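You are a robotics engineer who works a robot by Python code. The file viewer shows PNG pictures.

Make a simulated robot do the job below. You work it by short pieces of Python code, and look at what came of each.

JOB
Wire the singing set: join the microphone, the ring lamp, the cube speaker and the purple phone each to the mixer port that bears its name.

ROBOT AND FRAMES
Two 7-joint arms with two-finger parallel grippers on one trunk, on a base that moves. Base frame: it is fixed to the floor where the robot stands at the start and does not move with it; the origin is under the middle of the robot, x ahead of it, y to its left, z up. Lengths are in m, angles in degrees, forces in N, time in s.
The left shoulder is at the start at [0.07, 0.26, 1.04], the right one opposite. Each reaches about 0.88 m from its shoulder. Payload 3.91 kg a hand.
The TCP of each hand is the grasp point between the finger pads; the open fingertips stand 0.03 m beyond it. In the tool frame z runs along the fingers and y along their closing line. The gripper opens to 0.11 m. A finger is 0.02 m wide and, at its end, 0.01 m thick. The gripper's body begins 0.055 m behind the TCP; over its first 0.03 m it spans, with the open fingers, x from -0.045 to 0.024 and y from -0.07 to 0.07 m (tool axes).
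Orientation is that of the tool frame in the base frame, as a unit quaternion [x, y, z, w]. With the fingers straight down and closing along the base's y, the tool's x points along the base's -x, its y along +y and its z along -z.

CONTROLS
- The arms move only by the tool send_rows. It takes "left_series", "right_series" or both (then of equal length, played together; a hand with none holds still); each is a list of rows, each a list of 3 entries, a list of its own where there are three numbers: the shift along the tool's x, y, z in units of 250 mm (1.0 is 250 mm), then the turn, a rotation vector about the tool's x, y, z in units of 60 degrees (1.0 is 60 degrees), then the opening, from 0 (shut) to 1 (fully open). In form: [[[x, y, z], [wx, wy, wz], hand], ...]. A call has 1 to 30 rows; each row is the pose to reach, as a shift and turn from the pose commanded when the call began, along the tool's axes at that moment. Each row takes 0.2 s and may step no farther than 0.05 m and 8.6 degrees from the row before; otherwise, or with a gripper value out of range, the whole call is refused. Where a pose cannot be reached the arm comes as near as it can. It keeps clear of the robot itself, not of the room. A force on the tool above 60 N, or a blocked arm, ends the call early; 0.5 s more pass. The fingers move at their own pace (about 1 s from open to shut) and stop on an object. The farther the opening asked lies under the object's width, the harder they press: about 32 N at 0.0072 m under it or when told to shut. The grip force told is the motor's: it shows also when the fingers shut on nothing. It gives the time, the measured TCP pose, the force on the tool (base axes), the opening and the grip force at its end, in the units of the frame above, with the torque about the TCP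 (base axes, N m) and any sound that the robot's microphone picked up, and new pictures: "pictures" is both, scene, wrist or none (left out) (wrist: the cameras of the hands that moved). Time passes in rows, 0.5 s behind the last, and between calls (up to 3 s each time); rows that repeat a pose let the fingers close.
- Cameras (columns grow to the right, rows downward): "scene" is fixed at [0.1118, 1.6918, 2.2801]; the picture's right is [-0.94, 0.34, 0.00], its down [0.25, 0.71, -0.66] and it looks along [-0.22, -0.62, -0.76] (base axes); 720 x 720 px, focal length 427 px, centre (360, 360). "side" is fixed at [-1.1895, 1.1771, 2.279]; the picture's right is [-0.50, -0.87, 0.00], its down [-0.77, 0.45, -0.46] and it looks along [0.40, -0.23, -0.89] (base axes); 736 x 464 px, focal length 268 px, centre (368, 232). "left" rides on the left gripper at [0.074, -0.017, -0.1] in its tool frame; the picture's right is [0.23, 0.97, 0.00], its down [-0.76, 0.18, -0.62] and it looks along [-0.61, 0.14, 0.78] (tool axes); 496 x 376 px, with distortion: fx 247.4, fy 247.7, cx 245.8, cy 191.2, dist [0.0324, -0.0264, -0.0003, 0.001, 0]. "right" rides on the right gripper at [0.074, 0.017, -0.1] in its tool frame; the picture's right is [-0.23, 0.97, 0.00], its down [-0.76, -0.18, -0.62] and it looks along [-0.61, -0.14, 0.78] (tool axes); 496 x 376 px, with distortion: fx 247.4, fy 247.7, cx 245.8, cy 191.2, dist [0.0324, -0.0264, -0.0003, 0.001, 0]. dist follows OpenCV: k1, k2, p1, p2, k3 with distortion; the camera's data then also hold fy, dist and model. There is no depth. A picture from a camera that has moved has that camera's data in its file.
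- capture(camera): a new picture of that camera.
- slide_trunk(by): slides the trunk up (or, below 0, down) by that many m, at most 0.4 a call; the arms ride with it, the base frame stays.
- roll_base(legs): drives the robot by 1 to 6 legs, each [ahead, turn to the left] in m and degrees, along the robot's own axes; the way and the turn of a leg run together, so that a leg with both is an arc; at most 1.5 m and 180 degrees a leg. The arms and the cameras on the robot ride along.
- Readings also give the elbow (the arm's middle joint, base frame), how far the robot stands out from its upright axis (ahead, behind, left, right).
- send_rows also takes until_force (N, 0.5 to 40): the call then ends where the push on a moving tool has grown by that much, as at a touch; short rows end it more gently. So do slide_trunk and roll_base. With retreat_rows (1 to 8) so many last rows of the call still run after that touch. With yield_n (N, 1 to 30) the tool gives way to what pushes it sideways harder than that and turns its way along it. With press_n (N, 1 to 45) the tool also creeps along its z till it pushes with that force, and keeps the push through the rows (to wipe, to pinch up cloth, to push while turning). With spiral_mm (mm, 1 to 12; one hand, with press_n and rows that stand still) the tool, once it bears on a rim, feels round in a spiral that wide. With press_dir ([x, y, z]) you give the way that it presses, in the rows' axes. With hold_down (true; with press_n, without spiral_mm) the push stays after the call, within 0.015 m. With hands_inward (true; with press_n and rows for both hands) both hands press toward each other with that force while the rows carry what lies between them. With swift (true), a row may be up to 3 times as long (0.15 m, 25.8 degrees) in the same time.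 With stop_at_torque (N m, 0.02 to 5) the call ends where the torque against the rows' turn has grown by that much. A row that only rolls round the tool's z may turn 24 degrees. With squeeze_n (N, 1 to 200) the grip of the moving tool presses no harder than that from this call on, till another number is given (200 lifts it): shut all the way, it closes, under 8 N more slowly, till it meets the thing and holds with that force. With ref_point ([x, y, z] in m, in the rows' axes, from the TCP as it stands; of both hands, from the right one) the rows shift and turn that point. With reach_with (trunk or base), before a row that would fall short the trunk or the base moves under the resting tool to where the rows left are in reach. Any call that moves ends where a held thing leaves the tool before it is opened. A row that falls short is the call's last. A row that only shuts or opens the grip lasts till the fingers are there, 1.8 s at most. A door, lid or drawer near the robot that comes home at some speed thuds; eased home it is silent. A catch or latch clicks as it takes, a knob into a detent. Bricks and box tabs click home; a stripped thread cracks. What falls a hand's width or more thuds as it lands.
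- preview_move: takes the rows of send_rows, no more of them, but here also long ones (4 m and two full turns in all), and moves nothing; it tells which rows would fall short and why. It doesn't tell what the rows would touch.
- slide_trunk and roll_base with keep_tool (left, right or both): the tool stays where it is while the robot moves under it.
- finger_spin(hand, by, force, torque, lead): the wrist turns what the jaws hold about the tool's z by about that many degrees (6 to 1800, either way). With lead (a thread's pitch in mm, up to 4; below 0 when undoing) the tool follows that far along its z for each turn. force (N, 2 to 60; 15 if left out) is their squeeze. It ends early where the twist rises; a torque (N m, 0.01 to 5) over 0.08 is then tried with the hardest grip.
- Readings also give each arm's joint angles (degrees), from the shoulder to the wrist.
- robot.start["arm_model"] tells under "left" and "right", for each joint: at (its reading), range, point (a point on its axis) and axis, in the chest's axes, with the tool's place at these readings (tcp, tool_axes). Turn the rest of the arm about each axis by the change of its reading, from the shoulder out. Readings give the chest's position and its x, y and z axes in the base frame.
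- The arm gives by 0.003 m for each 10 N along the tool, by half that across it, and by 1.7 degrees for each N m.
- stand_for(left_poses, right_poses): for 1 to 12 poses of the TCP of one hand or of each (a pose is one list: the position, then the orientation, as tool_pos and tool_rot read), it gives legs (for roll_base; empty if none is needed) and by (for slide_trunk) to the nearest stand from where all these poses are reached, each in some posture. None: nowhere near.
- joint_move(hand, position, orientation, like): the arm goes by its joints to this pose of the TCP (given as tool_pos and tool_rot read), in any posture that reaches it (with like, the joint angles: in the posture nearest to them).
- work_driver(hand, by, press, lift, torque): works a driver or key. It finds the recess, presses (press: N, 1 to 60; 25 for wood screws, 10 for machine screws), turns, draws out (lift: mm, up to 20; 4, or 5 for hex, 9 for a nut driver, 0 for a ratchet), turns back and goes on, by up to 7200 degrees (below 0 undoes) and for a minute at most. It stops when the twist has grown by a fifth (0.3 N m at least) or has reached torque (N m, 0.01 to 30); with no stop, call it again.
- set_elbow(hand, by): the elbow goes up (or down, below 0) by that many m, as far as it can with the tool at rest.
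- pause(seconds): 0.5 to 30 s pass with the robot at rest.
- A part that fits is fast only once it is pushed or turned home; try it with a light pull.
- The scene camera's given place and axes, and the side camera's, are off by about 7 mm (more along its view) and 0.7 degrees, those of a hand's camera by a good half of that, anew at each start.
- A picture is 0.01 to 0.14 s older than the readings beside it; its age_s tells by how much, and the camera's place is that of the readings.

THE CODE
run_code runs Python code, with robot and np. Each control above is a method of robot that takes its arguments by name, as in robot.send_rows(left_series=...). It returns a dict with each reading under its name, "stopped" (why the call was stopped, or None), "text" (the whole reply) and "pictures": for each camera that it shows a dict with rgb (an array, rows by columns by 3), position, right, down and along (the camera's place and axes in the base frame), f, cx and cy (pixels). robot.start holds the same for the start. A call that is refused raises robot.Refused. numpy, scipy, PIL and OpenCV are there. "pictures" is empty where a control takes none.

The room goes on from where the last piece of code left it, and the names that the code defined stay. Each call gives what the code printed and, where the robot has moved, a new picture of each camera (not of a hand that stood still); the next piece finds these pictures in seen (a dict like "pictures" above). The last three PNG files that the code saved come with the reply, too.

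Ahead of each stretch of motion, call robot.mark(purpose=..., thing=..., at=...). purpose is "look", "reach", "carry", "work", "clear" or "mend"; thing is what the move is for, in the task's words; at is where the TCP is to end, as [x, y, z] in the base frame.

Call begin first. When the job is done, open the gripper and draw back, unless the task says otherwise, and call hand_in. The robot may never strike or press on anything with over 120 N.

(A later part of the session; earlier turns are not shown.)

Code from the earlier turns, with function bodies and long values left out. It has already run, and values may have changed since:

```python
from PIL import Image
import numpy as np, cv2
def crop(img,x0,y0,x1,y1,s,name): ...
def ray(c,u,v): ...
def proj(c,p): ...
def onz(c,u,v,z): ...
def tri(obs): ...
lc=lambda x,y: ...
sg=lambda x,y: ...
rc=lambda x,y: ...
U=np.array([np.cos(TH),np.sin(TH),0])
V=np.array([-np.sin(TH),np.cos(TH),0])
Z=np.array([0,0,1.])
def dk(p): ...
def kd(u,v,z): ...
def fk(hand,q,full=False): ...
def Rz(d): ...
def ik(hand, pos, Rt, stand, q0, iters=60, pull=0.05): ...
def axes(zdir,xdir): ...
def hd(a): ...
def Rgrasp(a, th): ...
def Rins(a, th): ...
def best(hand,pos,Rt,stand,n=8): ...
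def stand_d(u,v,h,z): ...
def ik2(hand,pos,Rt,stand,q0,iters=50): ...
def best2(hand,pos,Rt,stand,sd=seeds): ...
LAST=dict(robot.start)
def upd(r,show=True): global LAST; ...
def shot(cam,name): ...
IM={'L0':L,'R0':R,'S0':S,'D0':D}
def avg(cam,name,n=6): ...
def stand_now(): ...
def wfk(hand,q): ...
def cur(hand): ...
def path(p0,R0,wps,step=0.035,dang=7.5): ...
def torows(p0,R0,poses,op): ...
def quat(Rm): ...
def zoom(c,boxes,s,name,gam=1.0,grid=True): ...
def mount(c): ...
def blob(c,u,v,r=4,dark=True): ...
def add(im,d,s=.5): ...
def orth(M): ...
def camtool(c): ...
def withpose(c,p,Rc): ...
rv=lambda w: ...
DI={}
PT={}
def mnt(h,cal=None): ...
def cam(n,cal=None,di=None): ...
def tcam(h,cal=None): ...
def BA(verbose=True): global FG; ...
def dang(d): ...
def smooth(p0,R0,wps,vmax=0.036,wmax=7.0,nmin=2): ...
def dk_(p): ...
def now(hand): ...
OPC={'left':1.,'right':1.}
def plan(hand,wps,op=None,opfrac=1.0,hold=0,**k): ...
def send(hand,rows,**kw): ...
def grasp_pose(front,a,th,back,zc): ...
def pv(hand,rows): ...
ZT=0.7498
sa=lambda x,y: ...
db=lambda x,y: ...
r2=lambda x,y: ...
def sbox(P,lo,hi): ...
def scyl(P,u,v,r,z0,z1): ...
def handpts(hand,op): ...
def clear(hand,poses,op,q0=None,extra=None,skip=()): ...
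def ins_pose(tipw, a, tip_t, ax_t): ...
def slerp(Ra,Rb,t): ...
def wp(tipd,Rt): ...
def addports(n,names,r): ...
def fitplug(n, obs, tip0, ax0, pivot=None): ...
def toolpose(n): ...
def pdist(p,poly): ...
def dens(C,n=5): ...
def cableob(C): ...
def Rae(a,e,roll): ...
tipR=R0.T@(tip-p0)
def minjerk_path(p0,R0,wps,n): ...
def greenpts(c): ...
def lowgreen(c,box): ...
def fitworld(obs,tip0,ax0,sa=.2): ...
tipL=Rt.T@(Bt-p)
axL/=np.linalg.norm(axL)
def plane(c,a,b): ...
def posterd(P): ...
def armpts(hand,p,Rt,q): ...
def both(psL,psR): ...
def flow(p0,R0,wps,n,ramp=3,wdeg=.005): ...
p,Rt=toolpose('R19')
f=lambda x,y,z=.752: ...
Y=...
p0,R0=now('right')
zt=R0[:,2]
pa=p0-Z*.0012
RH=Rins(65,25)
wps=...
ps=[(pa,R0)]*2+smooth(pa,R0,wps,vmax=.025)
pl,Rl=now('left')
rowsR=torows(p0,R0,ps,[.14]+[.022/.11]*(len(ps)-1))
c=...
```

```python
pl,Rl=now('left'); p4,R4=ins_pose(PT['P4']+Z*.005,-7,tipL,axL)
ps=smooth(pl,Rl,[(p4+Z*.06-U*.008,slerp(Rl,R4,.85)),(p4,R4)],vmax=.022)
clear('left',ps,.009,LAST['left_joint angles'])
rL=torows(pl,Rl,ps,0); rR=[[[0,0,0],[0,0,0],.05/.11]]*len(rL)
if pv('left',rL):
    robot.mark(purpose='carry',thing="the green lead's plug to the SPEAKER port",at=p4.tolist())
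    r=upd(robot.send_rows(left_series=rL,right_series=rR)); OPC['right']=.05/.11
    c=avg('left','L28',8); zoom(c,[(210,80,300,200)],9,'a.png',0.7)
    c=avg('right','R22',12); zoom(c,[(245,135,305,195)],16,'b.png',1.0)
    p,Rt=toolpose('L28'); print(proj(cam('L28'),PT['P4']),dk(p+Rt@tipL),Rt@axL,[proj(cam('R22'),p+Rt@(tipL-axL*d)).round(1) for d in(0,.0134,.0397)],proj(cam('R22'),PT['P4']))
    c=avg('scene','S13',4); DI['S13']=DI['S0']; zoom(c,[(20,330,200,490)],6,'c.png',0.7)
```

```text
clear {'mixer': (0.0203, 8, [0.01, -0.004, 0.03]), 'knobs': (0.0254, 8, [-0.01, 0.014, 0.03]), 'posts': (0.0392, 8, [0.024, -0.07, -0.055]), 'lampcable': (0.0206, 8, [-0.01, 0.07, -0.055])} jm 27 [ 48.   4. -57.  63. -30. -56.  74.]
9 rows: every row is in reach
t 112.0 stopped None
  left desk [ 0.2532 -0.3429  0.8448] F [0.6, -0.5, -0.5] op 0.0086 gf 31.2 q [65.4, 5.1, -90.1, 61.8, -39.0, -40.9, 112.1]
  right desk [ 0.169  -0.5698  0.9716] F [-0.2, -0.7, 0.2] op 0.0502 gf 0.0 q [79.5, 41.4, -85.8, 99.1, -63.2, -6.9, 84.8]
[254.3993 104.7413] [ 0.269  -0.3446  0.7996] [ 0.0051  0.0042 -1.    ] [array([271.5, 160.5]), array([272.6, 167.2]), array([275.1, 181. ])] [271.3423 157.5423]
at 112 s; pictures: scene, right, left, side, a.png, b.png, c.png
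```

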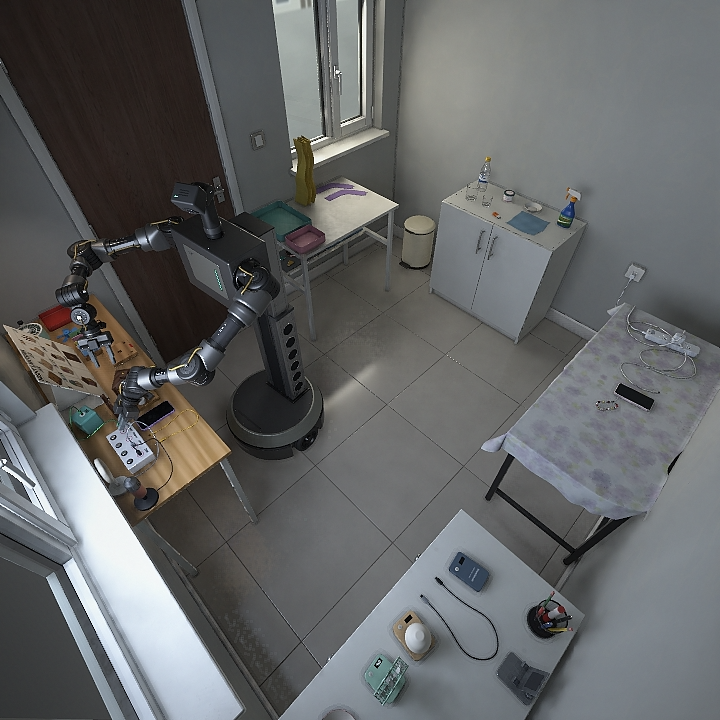

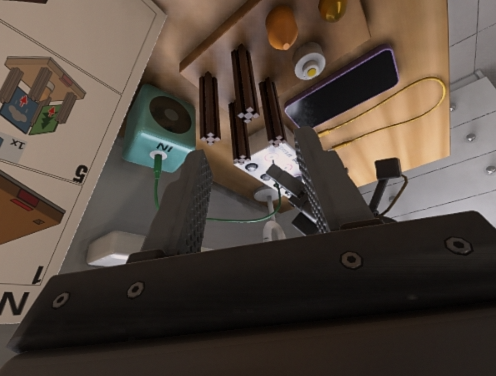

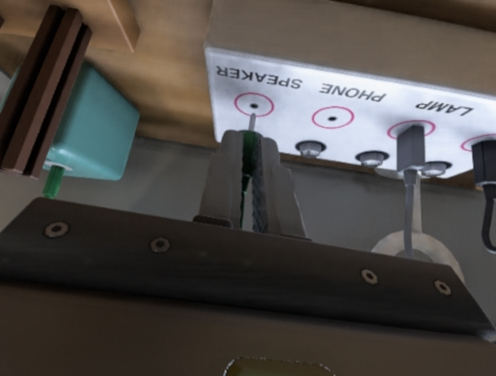

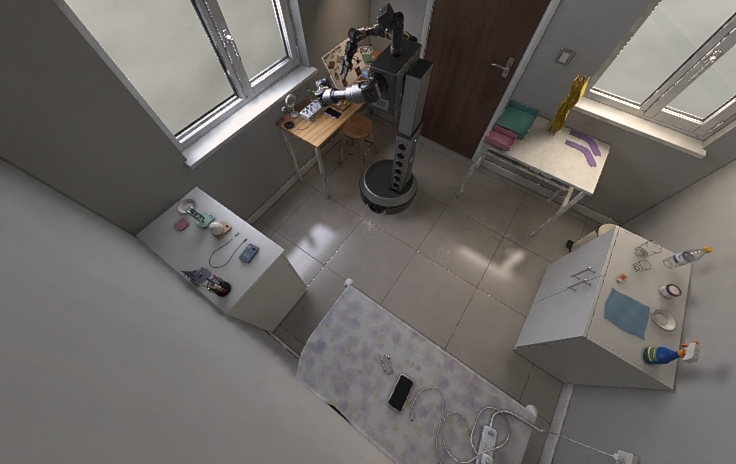

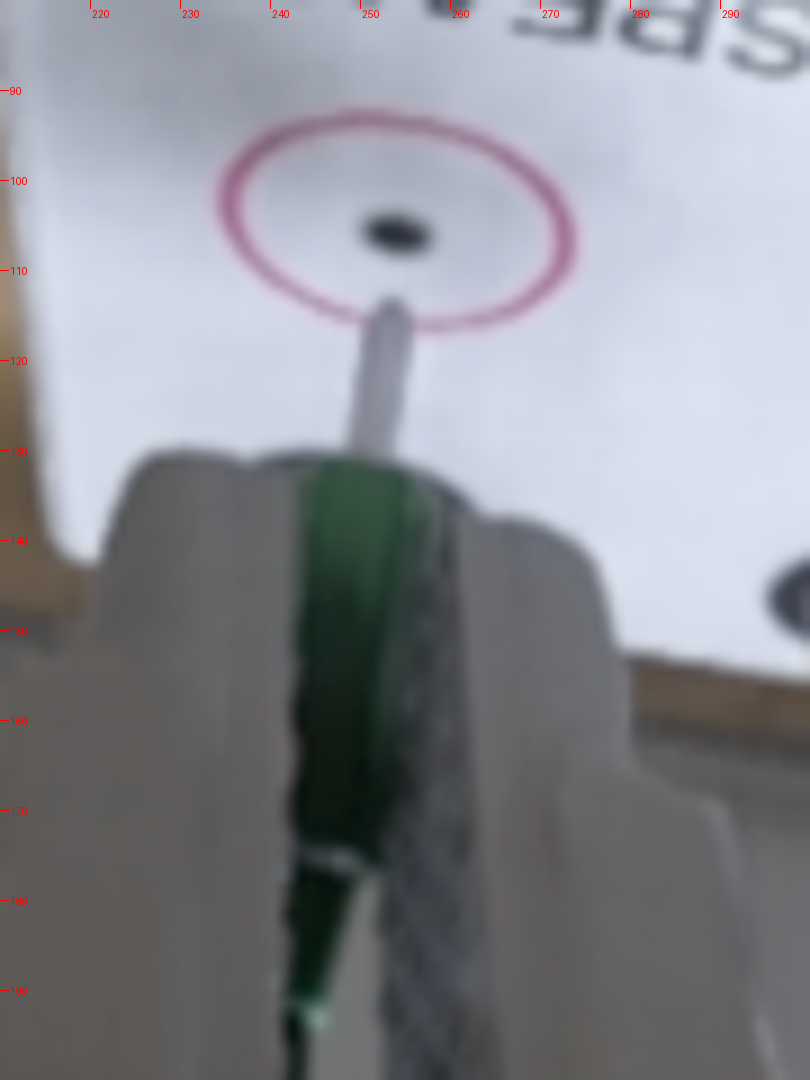

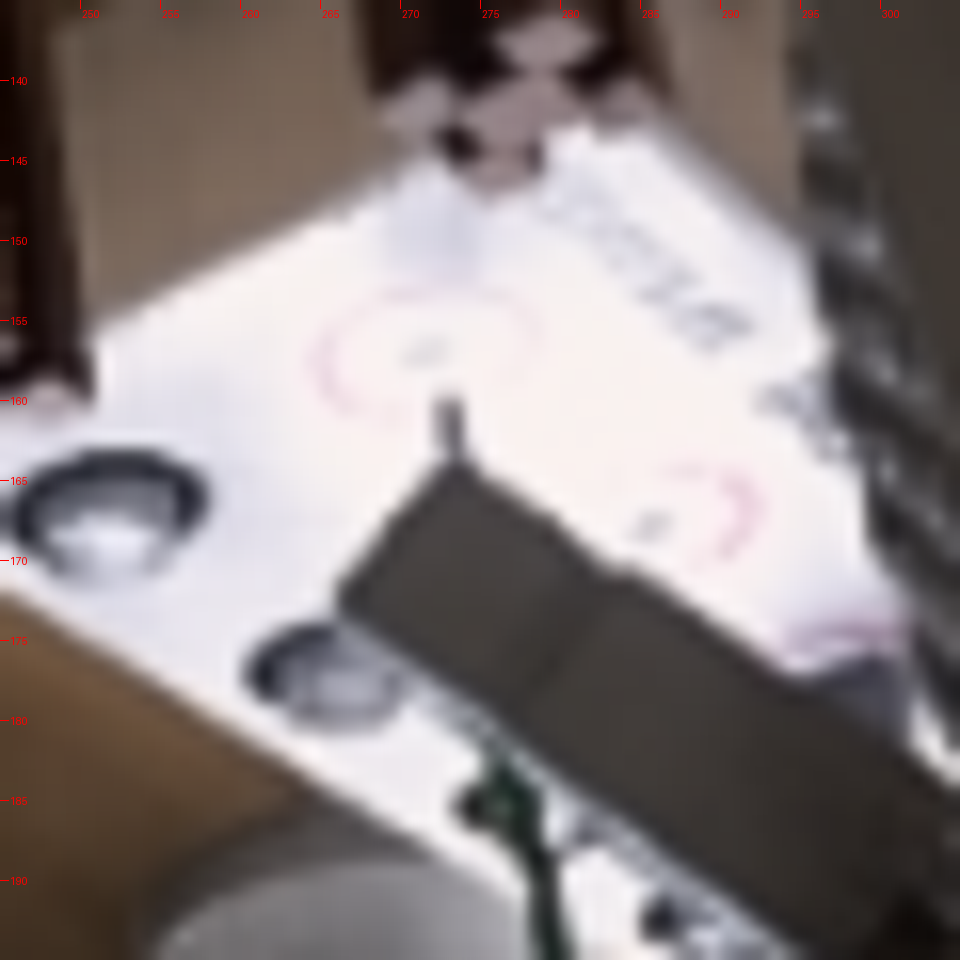

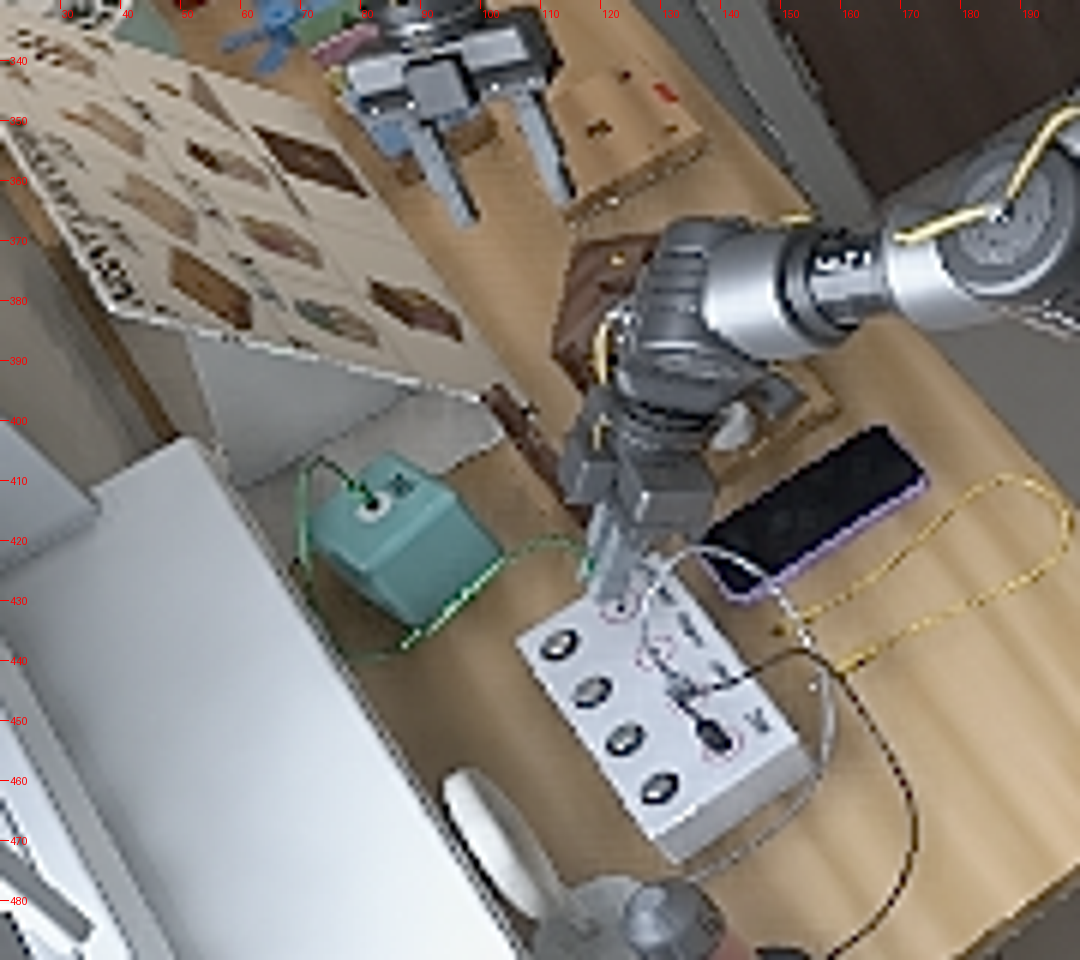

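```python
add('L28',dict(P4=(254.0,106.0)),.3); addports('L28',['P3'],[5]); add('R22',dict(P4=(271.5,156.9),P3=(285.7,167.8)),.3); addports('R22',[],[]); BA(False)
t2,a2=fitplug('L28',[('L28',0,253.6,112.8,.5),('L28',.0134,250.3,133.5,.8),('L28',.0397,243.7,175.7,.8),('R22',0,272.9,159.7,.4),('R22',.0397,276.3,182,1.2)],tipL,axL,pivot=.027)
th_=tri([(cam('L28'),254.0,106.0),(cam('R22'),271.5,156.9)]); tt=tri([(cam('L28'),253.6,112.8),(cam('R22'),272.9,159.7)]); print(dk(PT['P4']),dk(th_[0]),dk(tt[0]),tt[1])
```

```text
L28 P3 [333.2 117.5] (np.float64(332.37), np.float64(118.83))
tip_t [ 0.0164 -0.0001  0.0443] pitch 37.9 +- 1.6 sd tip [0.3 0.3 0.6] res [ 0.2  0.   0.2 -0.2 -0.   0.8 -0.5 -0.6 -0.2 -1.5 -0.   0.   0.4 -0.1
 -0.5]
tip desk [ 0.2672 -0.3445  0.7994] axis desk [-0.009  0.003 -1.   ]
[ 0.2682 -0.345   0.7942] [ 0.2684 -0.345   0.794 ] [ 0.2668 -0.3445  0.7998] [[0.1, 0.3], [0.0, -0.1]]
at 112 s; pictures: none, as the robot has not moved
```

```python
tipL,axL=t2,a2
p0,R0=toolpose('L28'); dl=U*.0013-V*.0005
ps=[(p0+dl,R0)]+[(p0+dl-Z*z,R0) for z in np.r_[.0015,.003,np.arange(.004,.0131,.001)]]
robot.mark(purpose='work',thing="press the green lead's plug into the SPEAKER port",at=(p0+dl-Z*.019).tolist())
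r=send('left',torows(p0,R0,ps,0),until_force=4)
c=avg('left','L29',6); zoom(c,[(210,90,300,200)],8,'a.png',0.7)
p,Rt=toolpose('L29'); print(dk(p+Rt@tipL))
```

```text
t 115.2 stopped stopped in row 13 (left hand): the force on the tool changed by as much as was asked; the commanded pose now lies on the row's line, as far along as the tool got | desk [ 0.2538 -0.3431  0.8341] F [0.0, 0.4, -0.5] T [0.0, -0.04, 0.0] op 0.0086 gf 31.1 q [64.7, 4.4, -91.0, 59.7, -37.0, -39.8, 110.7]
   > left joints allow a turn about the tool's z of: [330.0, -170.0]
   > stopped in row 13 (left hand): the force on the tool changed by as much as was asked; the commanded pose now lies on the row's line, as far along as the tool got
[ 0.2689 -0.345   0.7893]
at 115 s; pictures: scene, left, side, a.png
```

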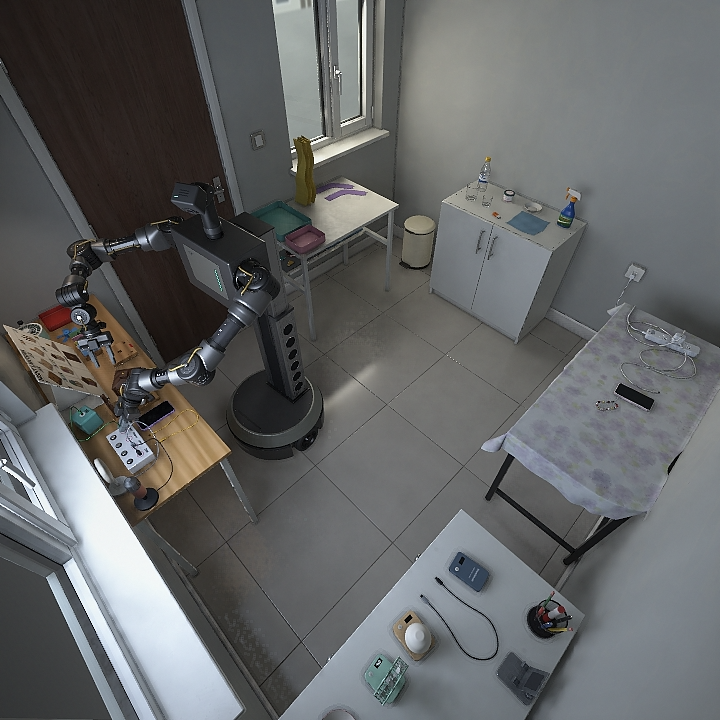

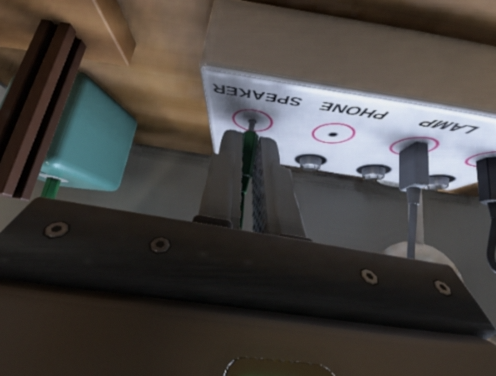

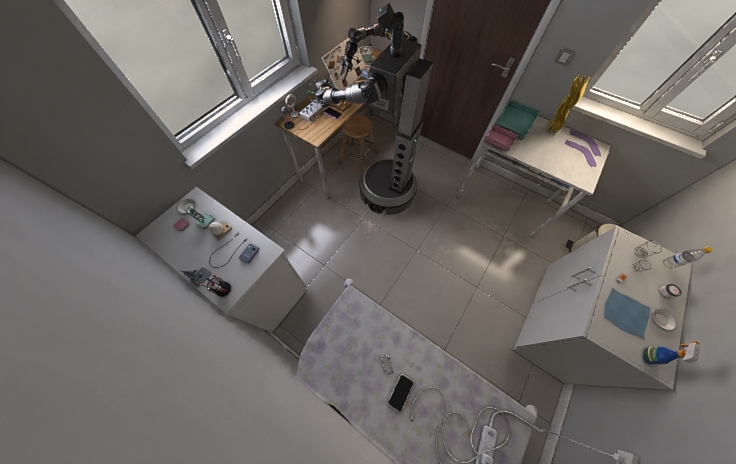

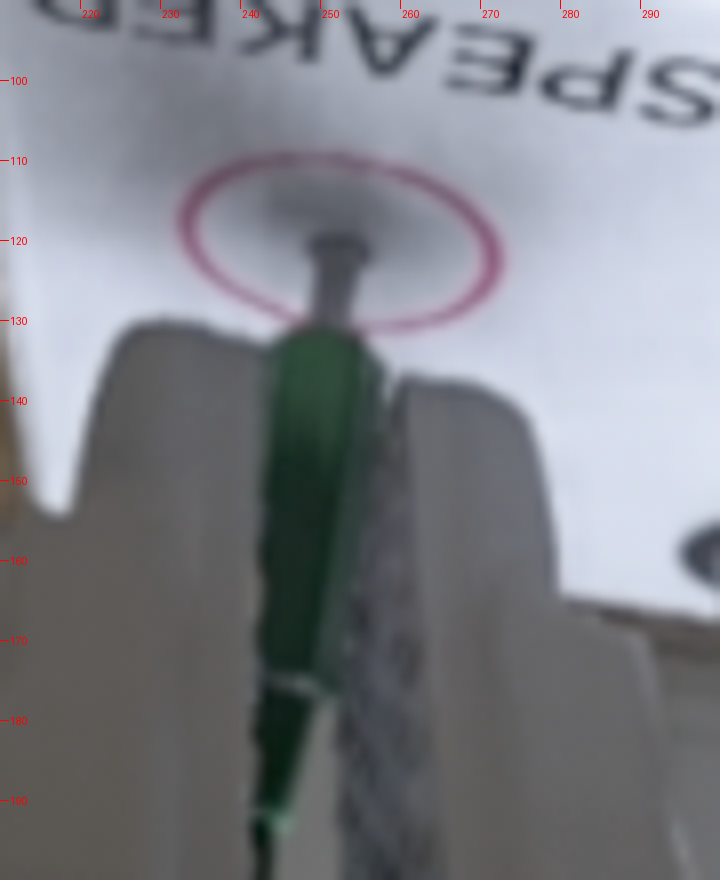

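```python
def press_and_pull(hand,depth,tp,name,axis=-Z,step=.0015):
    p0,R0=now(hand)
    r=send(hand,torows(p0,R0,[(p0+axis*z,R0) for z in np.linspace(step,depth,int(round(depth/step)))],0),until_force=18)
    p,Rt=now(hand); print('tip',dk(p+Rt@tp)); F=-np.array(r[hand+'_wrist_force'])@axis
    if 'snap' not in r['text']: print('no snap'); return r
    back=max(F,0)/1.6*.001+.0013
    r=send(hand,torows(p,Rt,[(p-axis*z,Rt) for z in(back*.45,back*.85,back,back,back)],0))
    p,Rt=now(hand); print('tip',dk(p+Rt@tp)); return r
r=press_and_pull('left',.015,tipL,'x')
c=avg('left','L30',6); zoom(c,[(210,100,300,200)],8,'a.png',0.7)
```

```text
t 117.7 stopped None | desk [ 0.2549 -0.3433  0.8254] F [-2.0, 3.3, 9.2] T [0.13, -0.09, 0.03] op 0.0086 gf 31.1 q [63.9, 3.7, -91.5, 57.8, -35.4, -39.3, 109.5]
   > left joints allow a turn about the tool's z of: [330.0, -160.0]
   > heard: snap
tip [ 0.2688 -0.3453  0.7811]
t 118.8 stopped None | desk [ 0.2553 -0.3434  0.8256] F [1.0, 1.9, 0.5] T [0.08, 0.0, 0.0] op 0.0086 gf 31.1 q [64.0, 3.7, -90.9, 57.9, -36.4, -39.3, 109.7]
   > left joints allow a turn about the tool's z of: [330.0, -160.0]
tip [ 0.2687 -0.3451  0.7806]
at 119 s; pictures: scene, left, side, a.png
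```

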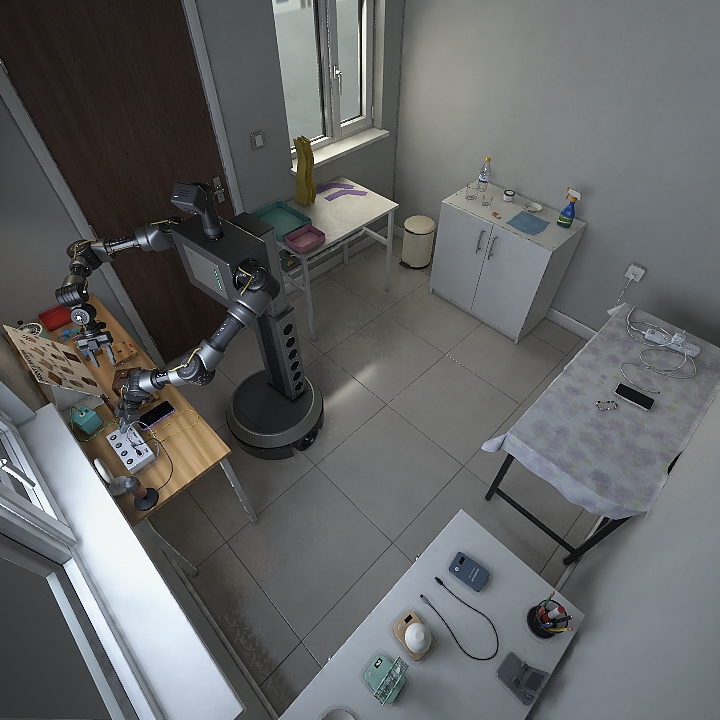

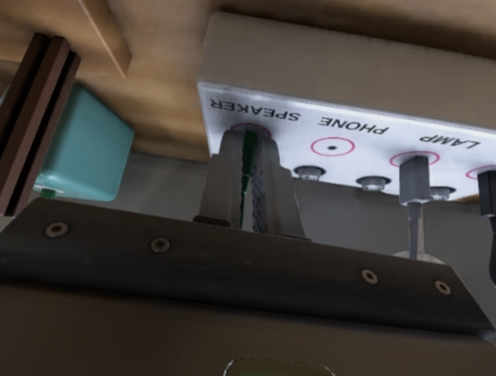

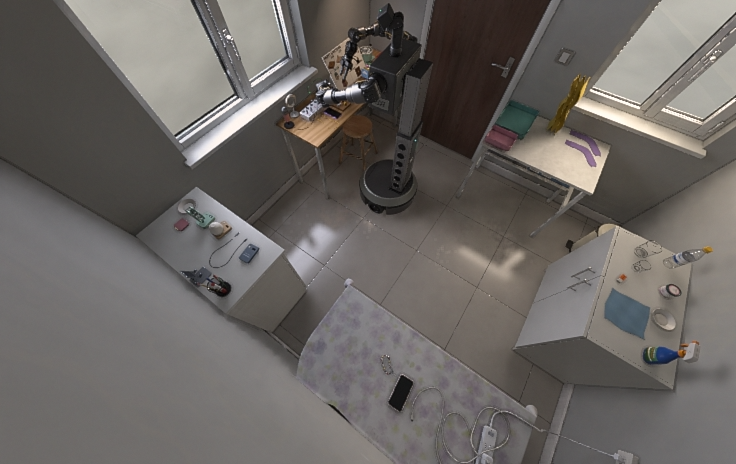

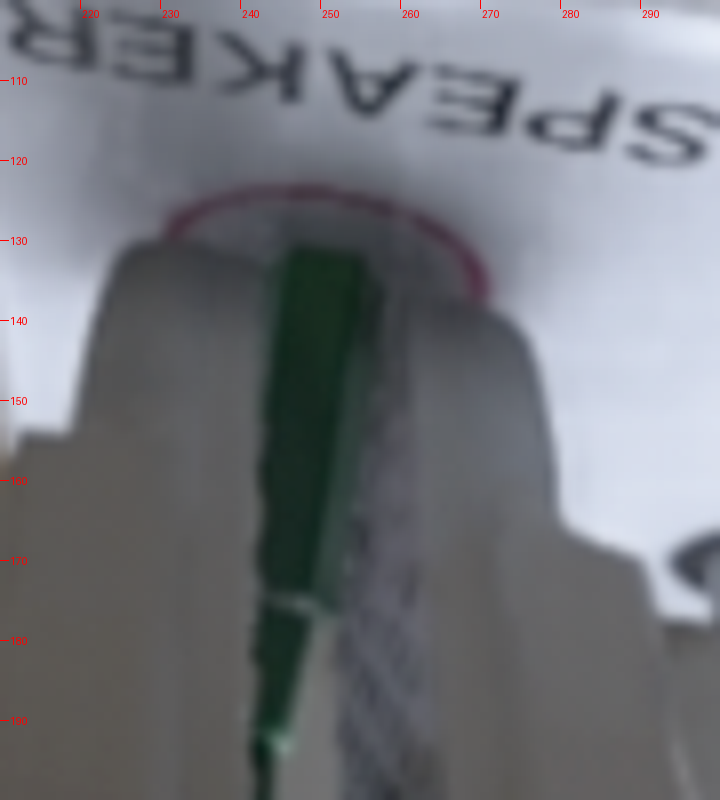

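```python
p0,R0=now('left')
r=send('left',torows(p0,R0,[(p0+Z*.0013,R0)]*3,0)); p,Rt=now('left'); print(dk(p+Rt@tipL))
c=cam('L13'); 
cT,cF,cB=PT['CT'],None,PT['CB']; ac=dang(PT['CT']-PT['CB']); print('C',dk(cT),dk(cB),ac)
cF=cB+hd(ac)*.0185
thC=40
gp,gR=grasp_pose(cF.copy(),ac,thC,.0105,ZT+.016)
for n,(p,Rt) in dict(g=(gp,gR),i=grasp_pose(kd(.064,-.357,0),0,thC,.0105,ZT+.002),i2=grasp_pose(kd(.04,-.357,0),0,thC,.0105,ZT+.002),j=grasp_pose(kd(.195,-.231,0),-6,36,.0165,ZT)).items():
    o=best2('left',p,Rt,stand_now(),[[55,42,-80,117,-23,-67,-80],[50,20,-70,90,-30,-60,-60]]); print(n,[(round(m),q.round()) for m,q in o]); clear('left',[(p,Rt)],.024,o[0][1])
```

```text
t 119.5 stopped None | desk [ 0.2543 -0.3449  0.8267] F [-1.2, 2.1, -0.5] T [0.06, 0.13, 0.03] op 0.0086 gf 30.9 q [64.0, 3.7, -90.8, 57.9, -36.7, -39.2, 109.7]
   > left joints allow a turn about the tool's z of: [330.0, -160.0]
[ 0.2678 -0.3455  0.7819]
C [ 0.2063 -0.2881  0.754 ] [ 0.1806 -0.2849  0.7557] -7.194404682653342
g [(42, array([  47.,   22.,  -91.,   85.,    5.,  -53., -102.])), (42, array([  47.,   22.,  -92.,   85.,    5.,  -53., -101.]))]
clear {'desk': (0.0158, 0, [-0.01, -0.012, 0.03]), 'mixer': (0.027, 0, [0.01, -0.022, 0.03]), 'phone': (0.0087, 0, [-0.01, 0.022, 0.03])} jm 42 [  47.   22.  -91.   85.    5.  -53. -102.]
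i [(12, array([  59.,    8., -123.,   98.,   -8.,  -83.,  -53.])), (12, array([  58.,    9., -125.,   98.,    5.,  -83.,  -65.]))]
clear {'desk': (0.0018, 0, [-0.01, -0.012, 0.03]), 'phone': (0.0061, 0, [0.01, -0.012, 0.03])} jm 12 [  59.    7. -123.   98.  -12.  -83.  -49.]
i2 [(9, array([  58.,    7., -122.,  100.,  -22.,  -86.,  -39.])), (9, array([  59.,    7., -125.,  101.,  -10.,  -86.,  -49.]))]
clear {'desk': (0.0018, 0, [-0.01, -0.012, 0.03]), 'phone': (0.0187, 0, [0.01, 0.022, 0.03])} jm 9 [  58.    6. -121.  100.  -28.  -86.  -35.]
j [(48, array([  41.,   28.,  -90.,   86.,   18.,  -47., -112.])), (48, array([  42.,   28.,  -91.,   86.,   18.,  -47., -111.]))]
clear {'desk': (-0.0002, 0, [-0.01, -0.012, 0.03]), 'mixer': (0.0384, 0, [0.01, -0.022, 0.03]), 'phone': (0.0275, 0, [-0.045, 0.07, -0.055]), 'lampcable': (0.0292, 0, [0.01, -0.022, 0.03])} jm 48 [  41.   28.  -90.   86.   18.  -47. -112.]
at 120 s; pictures: scene, side
```

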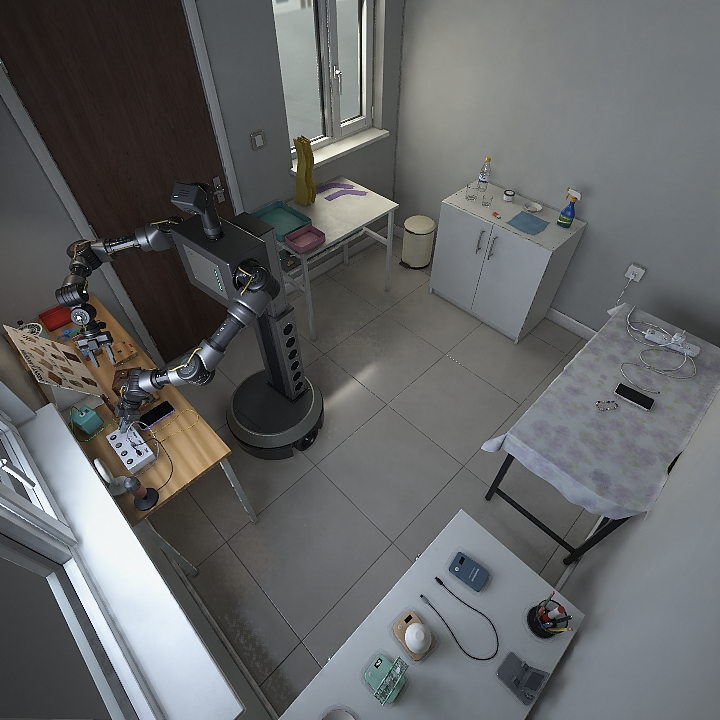

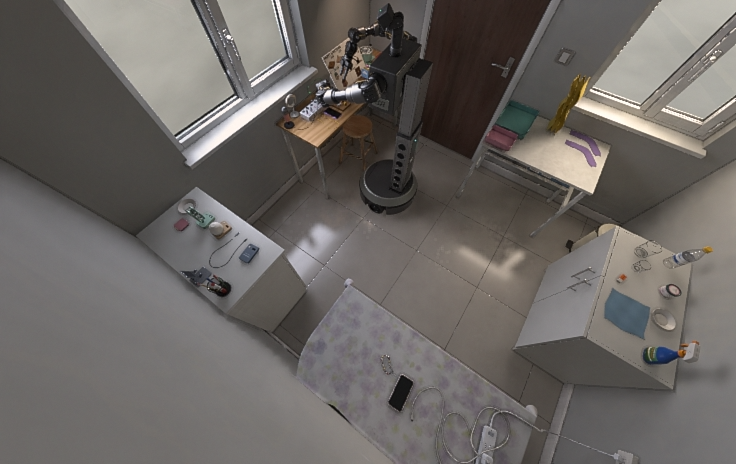

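```python
c=avg('left','L31',10); 
zoom(IM['L30'],[(220,110,285,160)],10,'a.png',0.5); zoom(c,[(220,110,285,160)],10,'b.png',0.5)
for n in('L29','L30','L31'): print(n,blob(IM[n],*proj(cam(n),PT['P3']),5),proj(cam(n),PT['P3']).round(1),dk(IM[n]['position']))
r=robot.pause(seconds=1.0); print(r['left_wrist_force'])
```

```text
L29 (np.float64(332.99), np.float64(134.58)) [333.6 132.7] [ 0.1357 -0.3457  0.8693]
L30 (np.float64(332.17), np.float64(147.95)) [332.8 146.2] [ 0.135  -0.346   0.8618]
L31 (np.float64(332.23), np.float64(147.72)) [332.9 144.8] [ 0.1347 -0.3454  0.8638]
[-0.5, 2.0, 0.3]
at 121 s; pictures: scene, side, a.png, b.png
```

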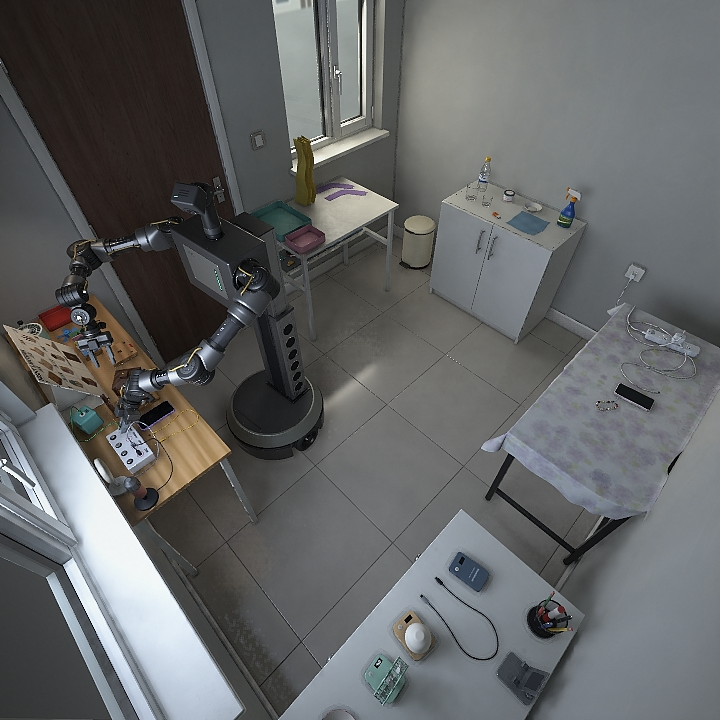

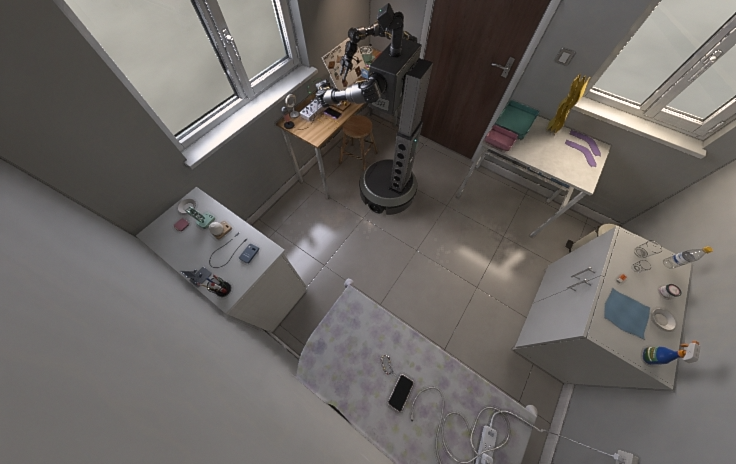

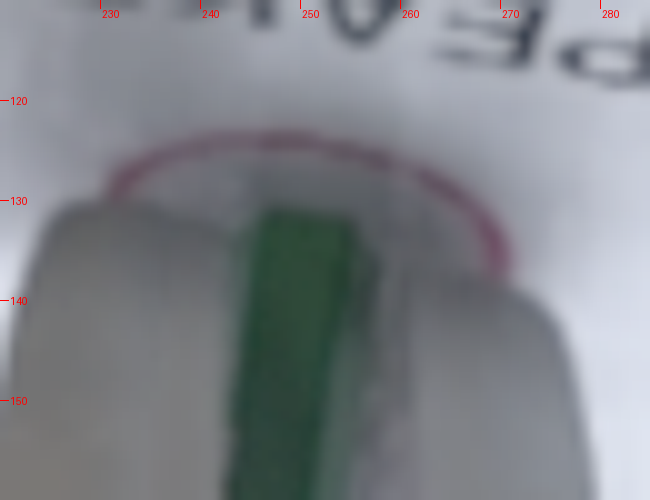

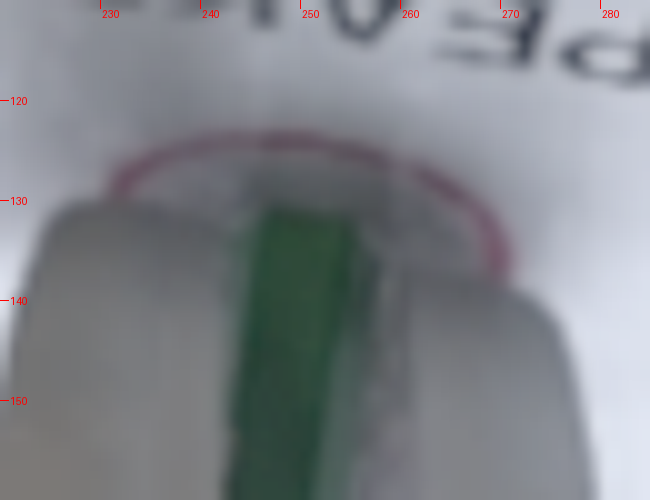

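```python
p0,R0=now('left')
r=send('left',torows(p0,R0,[(p0+Z*.0016,R0)]*3,0)); c=avg('left','L32',4); b=blob(c,332.2,147.5,5); print(b)
p0,R0=now('left'); zt=R0[:,2]; pa=p0-Z*.0015
wps=[(pa-zt*.012+Z*.003,R0),(pa-zt*.055+Z*.012,R0),(kd(.16,-.325,.895),Rae(-7,50,-125)),(kd(.14,-.295,.865),Rae(-7,45,-45)),(gp+Z*.012-U*.008,Rae(ac,thC,-4)),(gp,gR)]
ps=[(pa,R0)]*2+smooth(pa,R0,wps,vmax=.025,wmax=7.8)
print(len(ps)); clear('left',ps,.024,LAST['left_joint angles']); pr,Rr=now('right'); both(ps,[(pr,Rr)]*len(ps))
print(robot.preview_move(left_series=torows(p0,R0,ps[:30],.2))['text'])
```

```text
t 121.2 stopped None | desk [ 0.2546 -0.3433  0.8269] F [0.1, 2.2, -0.7] T [0.06, 0.07, 0.05] op 0.0086 gf 31.2 q [64.2, 3.7, -90.6, 58.0, -36.9, -39.4, 109.8]
   > left joints allow a turn about the tool's z of: [330.0, -160.0]
(np.float64(332.55), np.float64(146.77))
35
clear {'desk': (0.0158, 34, [-0.01, -0.012, 0.03]), 'mixer': (0.0013, 0, [0.01, -0.022, 0.03]), 'knobs': (0.0143, 1, [-0.01, 0.022, 0.03]), 'posts': (0.0366, 1, [-0.01, -0.07, -0.055]), 'phone': (0.0087, 34, [-0.01, 0.022, 0.03]), 'lampcable': (0.0214, 2, [-0.01, 0.07, -0.055])} jm 21 [  47.   22.  -92.   85.    5.  -53. -101.]
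gap, lead span [(0.141, 0.261), (0.141, 0.261), (0.139, 0.255), (0.138, 0.243), (0.138, 0.233), (0.139, 0.229), (0.135, 0.227), (0.129, 0.225), (0.126, 0.223), (0.125, 0.222), (0.129, 0.221), (0.137, 0.221), (0.148, 0.222), (0.161, 0.223), (0.17, 0.224), (0.173, 0.226), (0.177, 0.229), (0.177, 0.232), (0.171, 0.236), (0.168, 0.24), (0.165, 0.245), (0.164, 0.249), (0.165, 0.254), (0.167, 0.259), (0.171, 0.264), (0.176, 0.269), (0.183, 0.273), (0.19, 0.279), (0.198, 0.285), (0.205, 0.292), (0.207, 0.3), (0.209, 0.308), (0.212, 0.316), (0.217, 0.322), (0.218, 0.327)]
every row is in reach
at 121 s; pictures: scene, side
```

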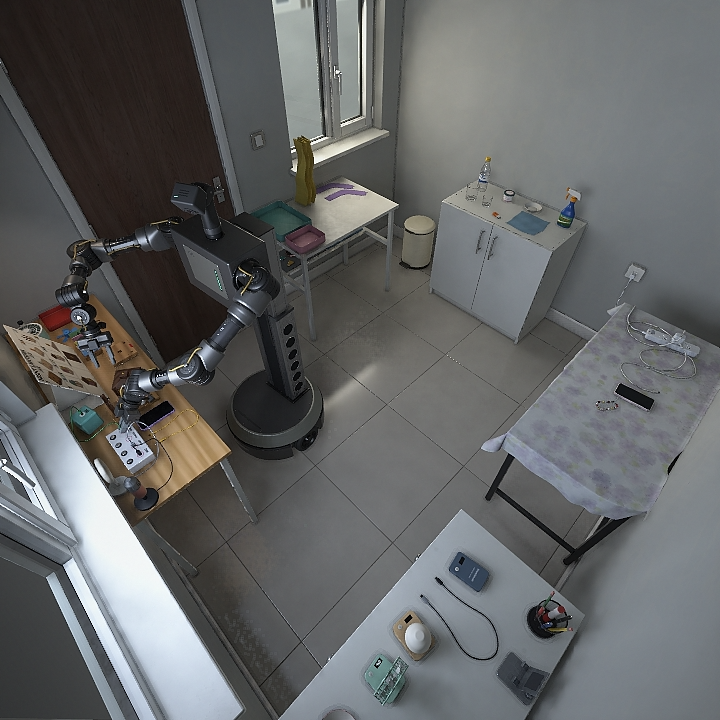

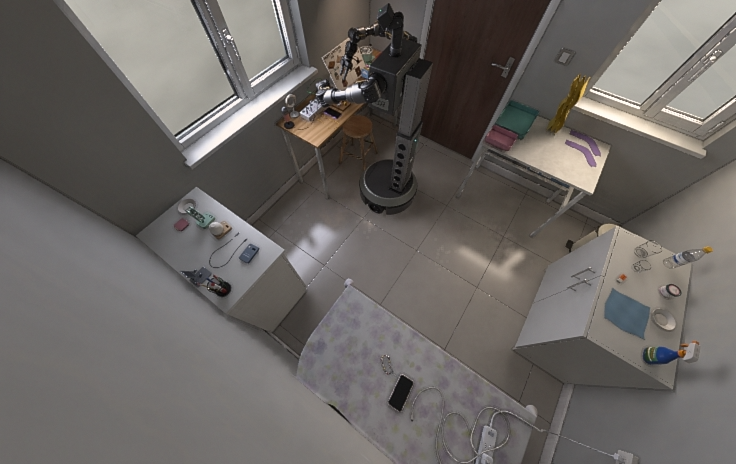

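```python
c=avg('left','L32',12); zoom(c,[(220,110,285,160)],10,'a.png',0.5)
def ringy(c,x0,x1,y0,y1):
    a=c['rgb'][y0:y1,x0:x1].astype(float); m=(a[...,0]-a[...,1]).mean(1); m=np.clip(m-np.median(m),0,None); m=np.clip(m-.3*m.max(),0,None); return (m*(np.arange(y0,y1)+.5)).sum()/m.sum()
for n in('L30','L31','L32'): print(n,ringy(IM[n],240,256,117,130),blob(IM[n],332.2,147.5,5))
ref=IM['L30']['rgb'].mean(2).astype(np.float32)
for n in('L31','L32'):
    g=IM[n]['rgb'].mean(2).astype(np.float32)
    for nm,(x0,y0,x1,y1) in dict(speaker_txt=(205,92,305,126),mixer_edge=(195,10,260,90),lampplug=(385,145,449,209),post=(0,30,96,126)).items():
        print(n,nm,np.round(cv2.phaseCorrelate(ref[y0:y1,x0:x1].copy(),g[y0:y1,x0:x1].copy(),cv2.createHanningWindow((x1-x0,y1-y0),cv2.CV_32F))[0],2))
```

```text
L30 124.29642857142858 (np.float64(332.17), np.float64(147.95))
L31 124.28145695364236 (np.float64(332.23), np.float64(147.72))
L32 124.2741935483871 (np.float64(332.55), np.float64(146.77))
L31 speaker_txt [ 0.08 -0.15]
L31 mixer_edge [-0.1   0.01]
L31 lampplug [-0.21 -0.65]
L31 post [ 0.17 -0.44]
L32 speaker_txt [ 0.1  -0.23]
L32 mixer_edge [-0.33 -0.06]
L32 lampplug [ 0.66 -2.12]
L32 post [ 0.22 -3.66]
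at 121 s; pictures: a.png
```

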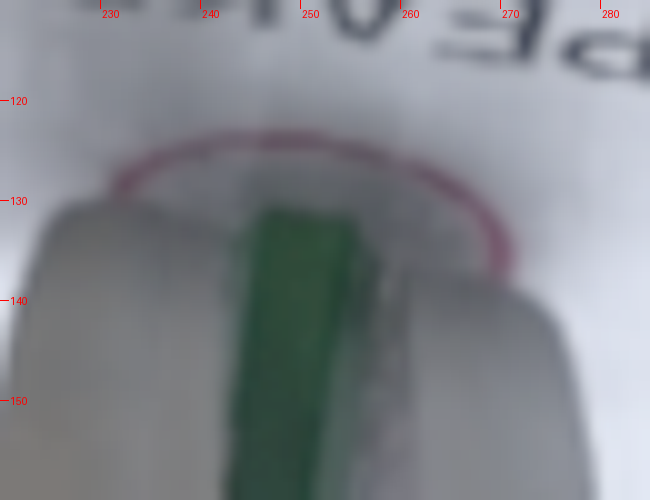

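```python
p0,R0=now('left'); zt=R0[:,2]; pa=p0-Z*.003
wps=[(pa-zt*.012+Z*.003,R0),(pa-zt*.055+Z*.012,R0),(kd(.16,-.325,.895),Rae(-7,50,-125)),(kd(.14,-.295,.865),Rae(-7,45,-45)),(gp+Z*.012-U*.008,Rae(ac,thC,-4)),(gp,gR)]
pp=smooth(pa,R0,wps,vmax=.025,wmax=7.8); k=14
ps=[(p0-Z*.0015,R0)]+[(pa,R0)]*4+pp[:k]
ops=[0,0,0,.14,.2]+[.2]*k
robot.mark(purpose='clear',thing="the plug in the SPEAKER port",at=ps[-1][0].tolist())
r=send('left',torows(p0,R0,ps,ops))
avg('left','L33',4)
p1,R1=now('left'); rows=torows(p1,R1,smooth(p1,R1,wps[3:],vmax=.025,wmax=7.8),.024/.11)
if r['stopped'] is None and pv('left',rows):
    robot.mark(purpose='reach',thing="the yellow lead's USB-C plug",at=(gp-Z*.016).tolist())
    r=send('left',rows)
    c=avg('left','L34',8); zoom(c,[(200,90,300,210)],8,'a.png',0.8)
    print({k:proj(cam('L34'),PT[k]).round(1) for k in('CT','CB','JT','P3')})
    c=avg('scene','S14',4); DI['S14']=DI['S0']; zoom(c,[(20,330,200,490)],6,'c.png',0.7)
    c=avg('right','R23',8); zoom(c,[(130,20,460,250)],4,'b.png',0.8)
```

```text
t 126.0 stopped None | desk [ 0.153  -0.3202  0.8959] F [-0.4, -0.5, -0.3] T [0.01, -0.01, 0.01] op 0.0216 gf 0.2 q [77.8, 13.3, -106.5, 97.1, -50.9, -51.4, 80.6]
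   > left joints allow a turn about the tool's z of: [280.0, -260.0]
16 rows: every row is in reach
t 129.7 stopped None | desk [ 0.1718 -0.2852  0.7915] F [-0.1, -0.6, -0.8] T [0.02, -0.02, 0.01] op 0.0235 gf 0.0 q [75.8, 8.4, -137.5, 84.4, -7.7, -52.2, -43.0]
   > left joints allow a turn about the tool's z of: [140.0, -290.0]
{'CT': array([243.5, 141.3]), 'CB': array([237.6, 177.9]), 'JT': array([155.7, 128.7]), 'P3': array([274.9,  10.4])}
at 130 s; pictures: scene, left, side, a.png, c.png, b.png
```

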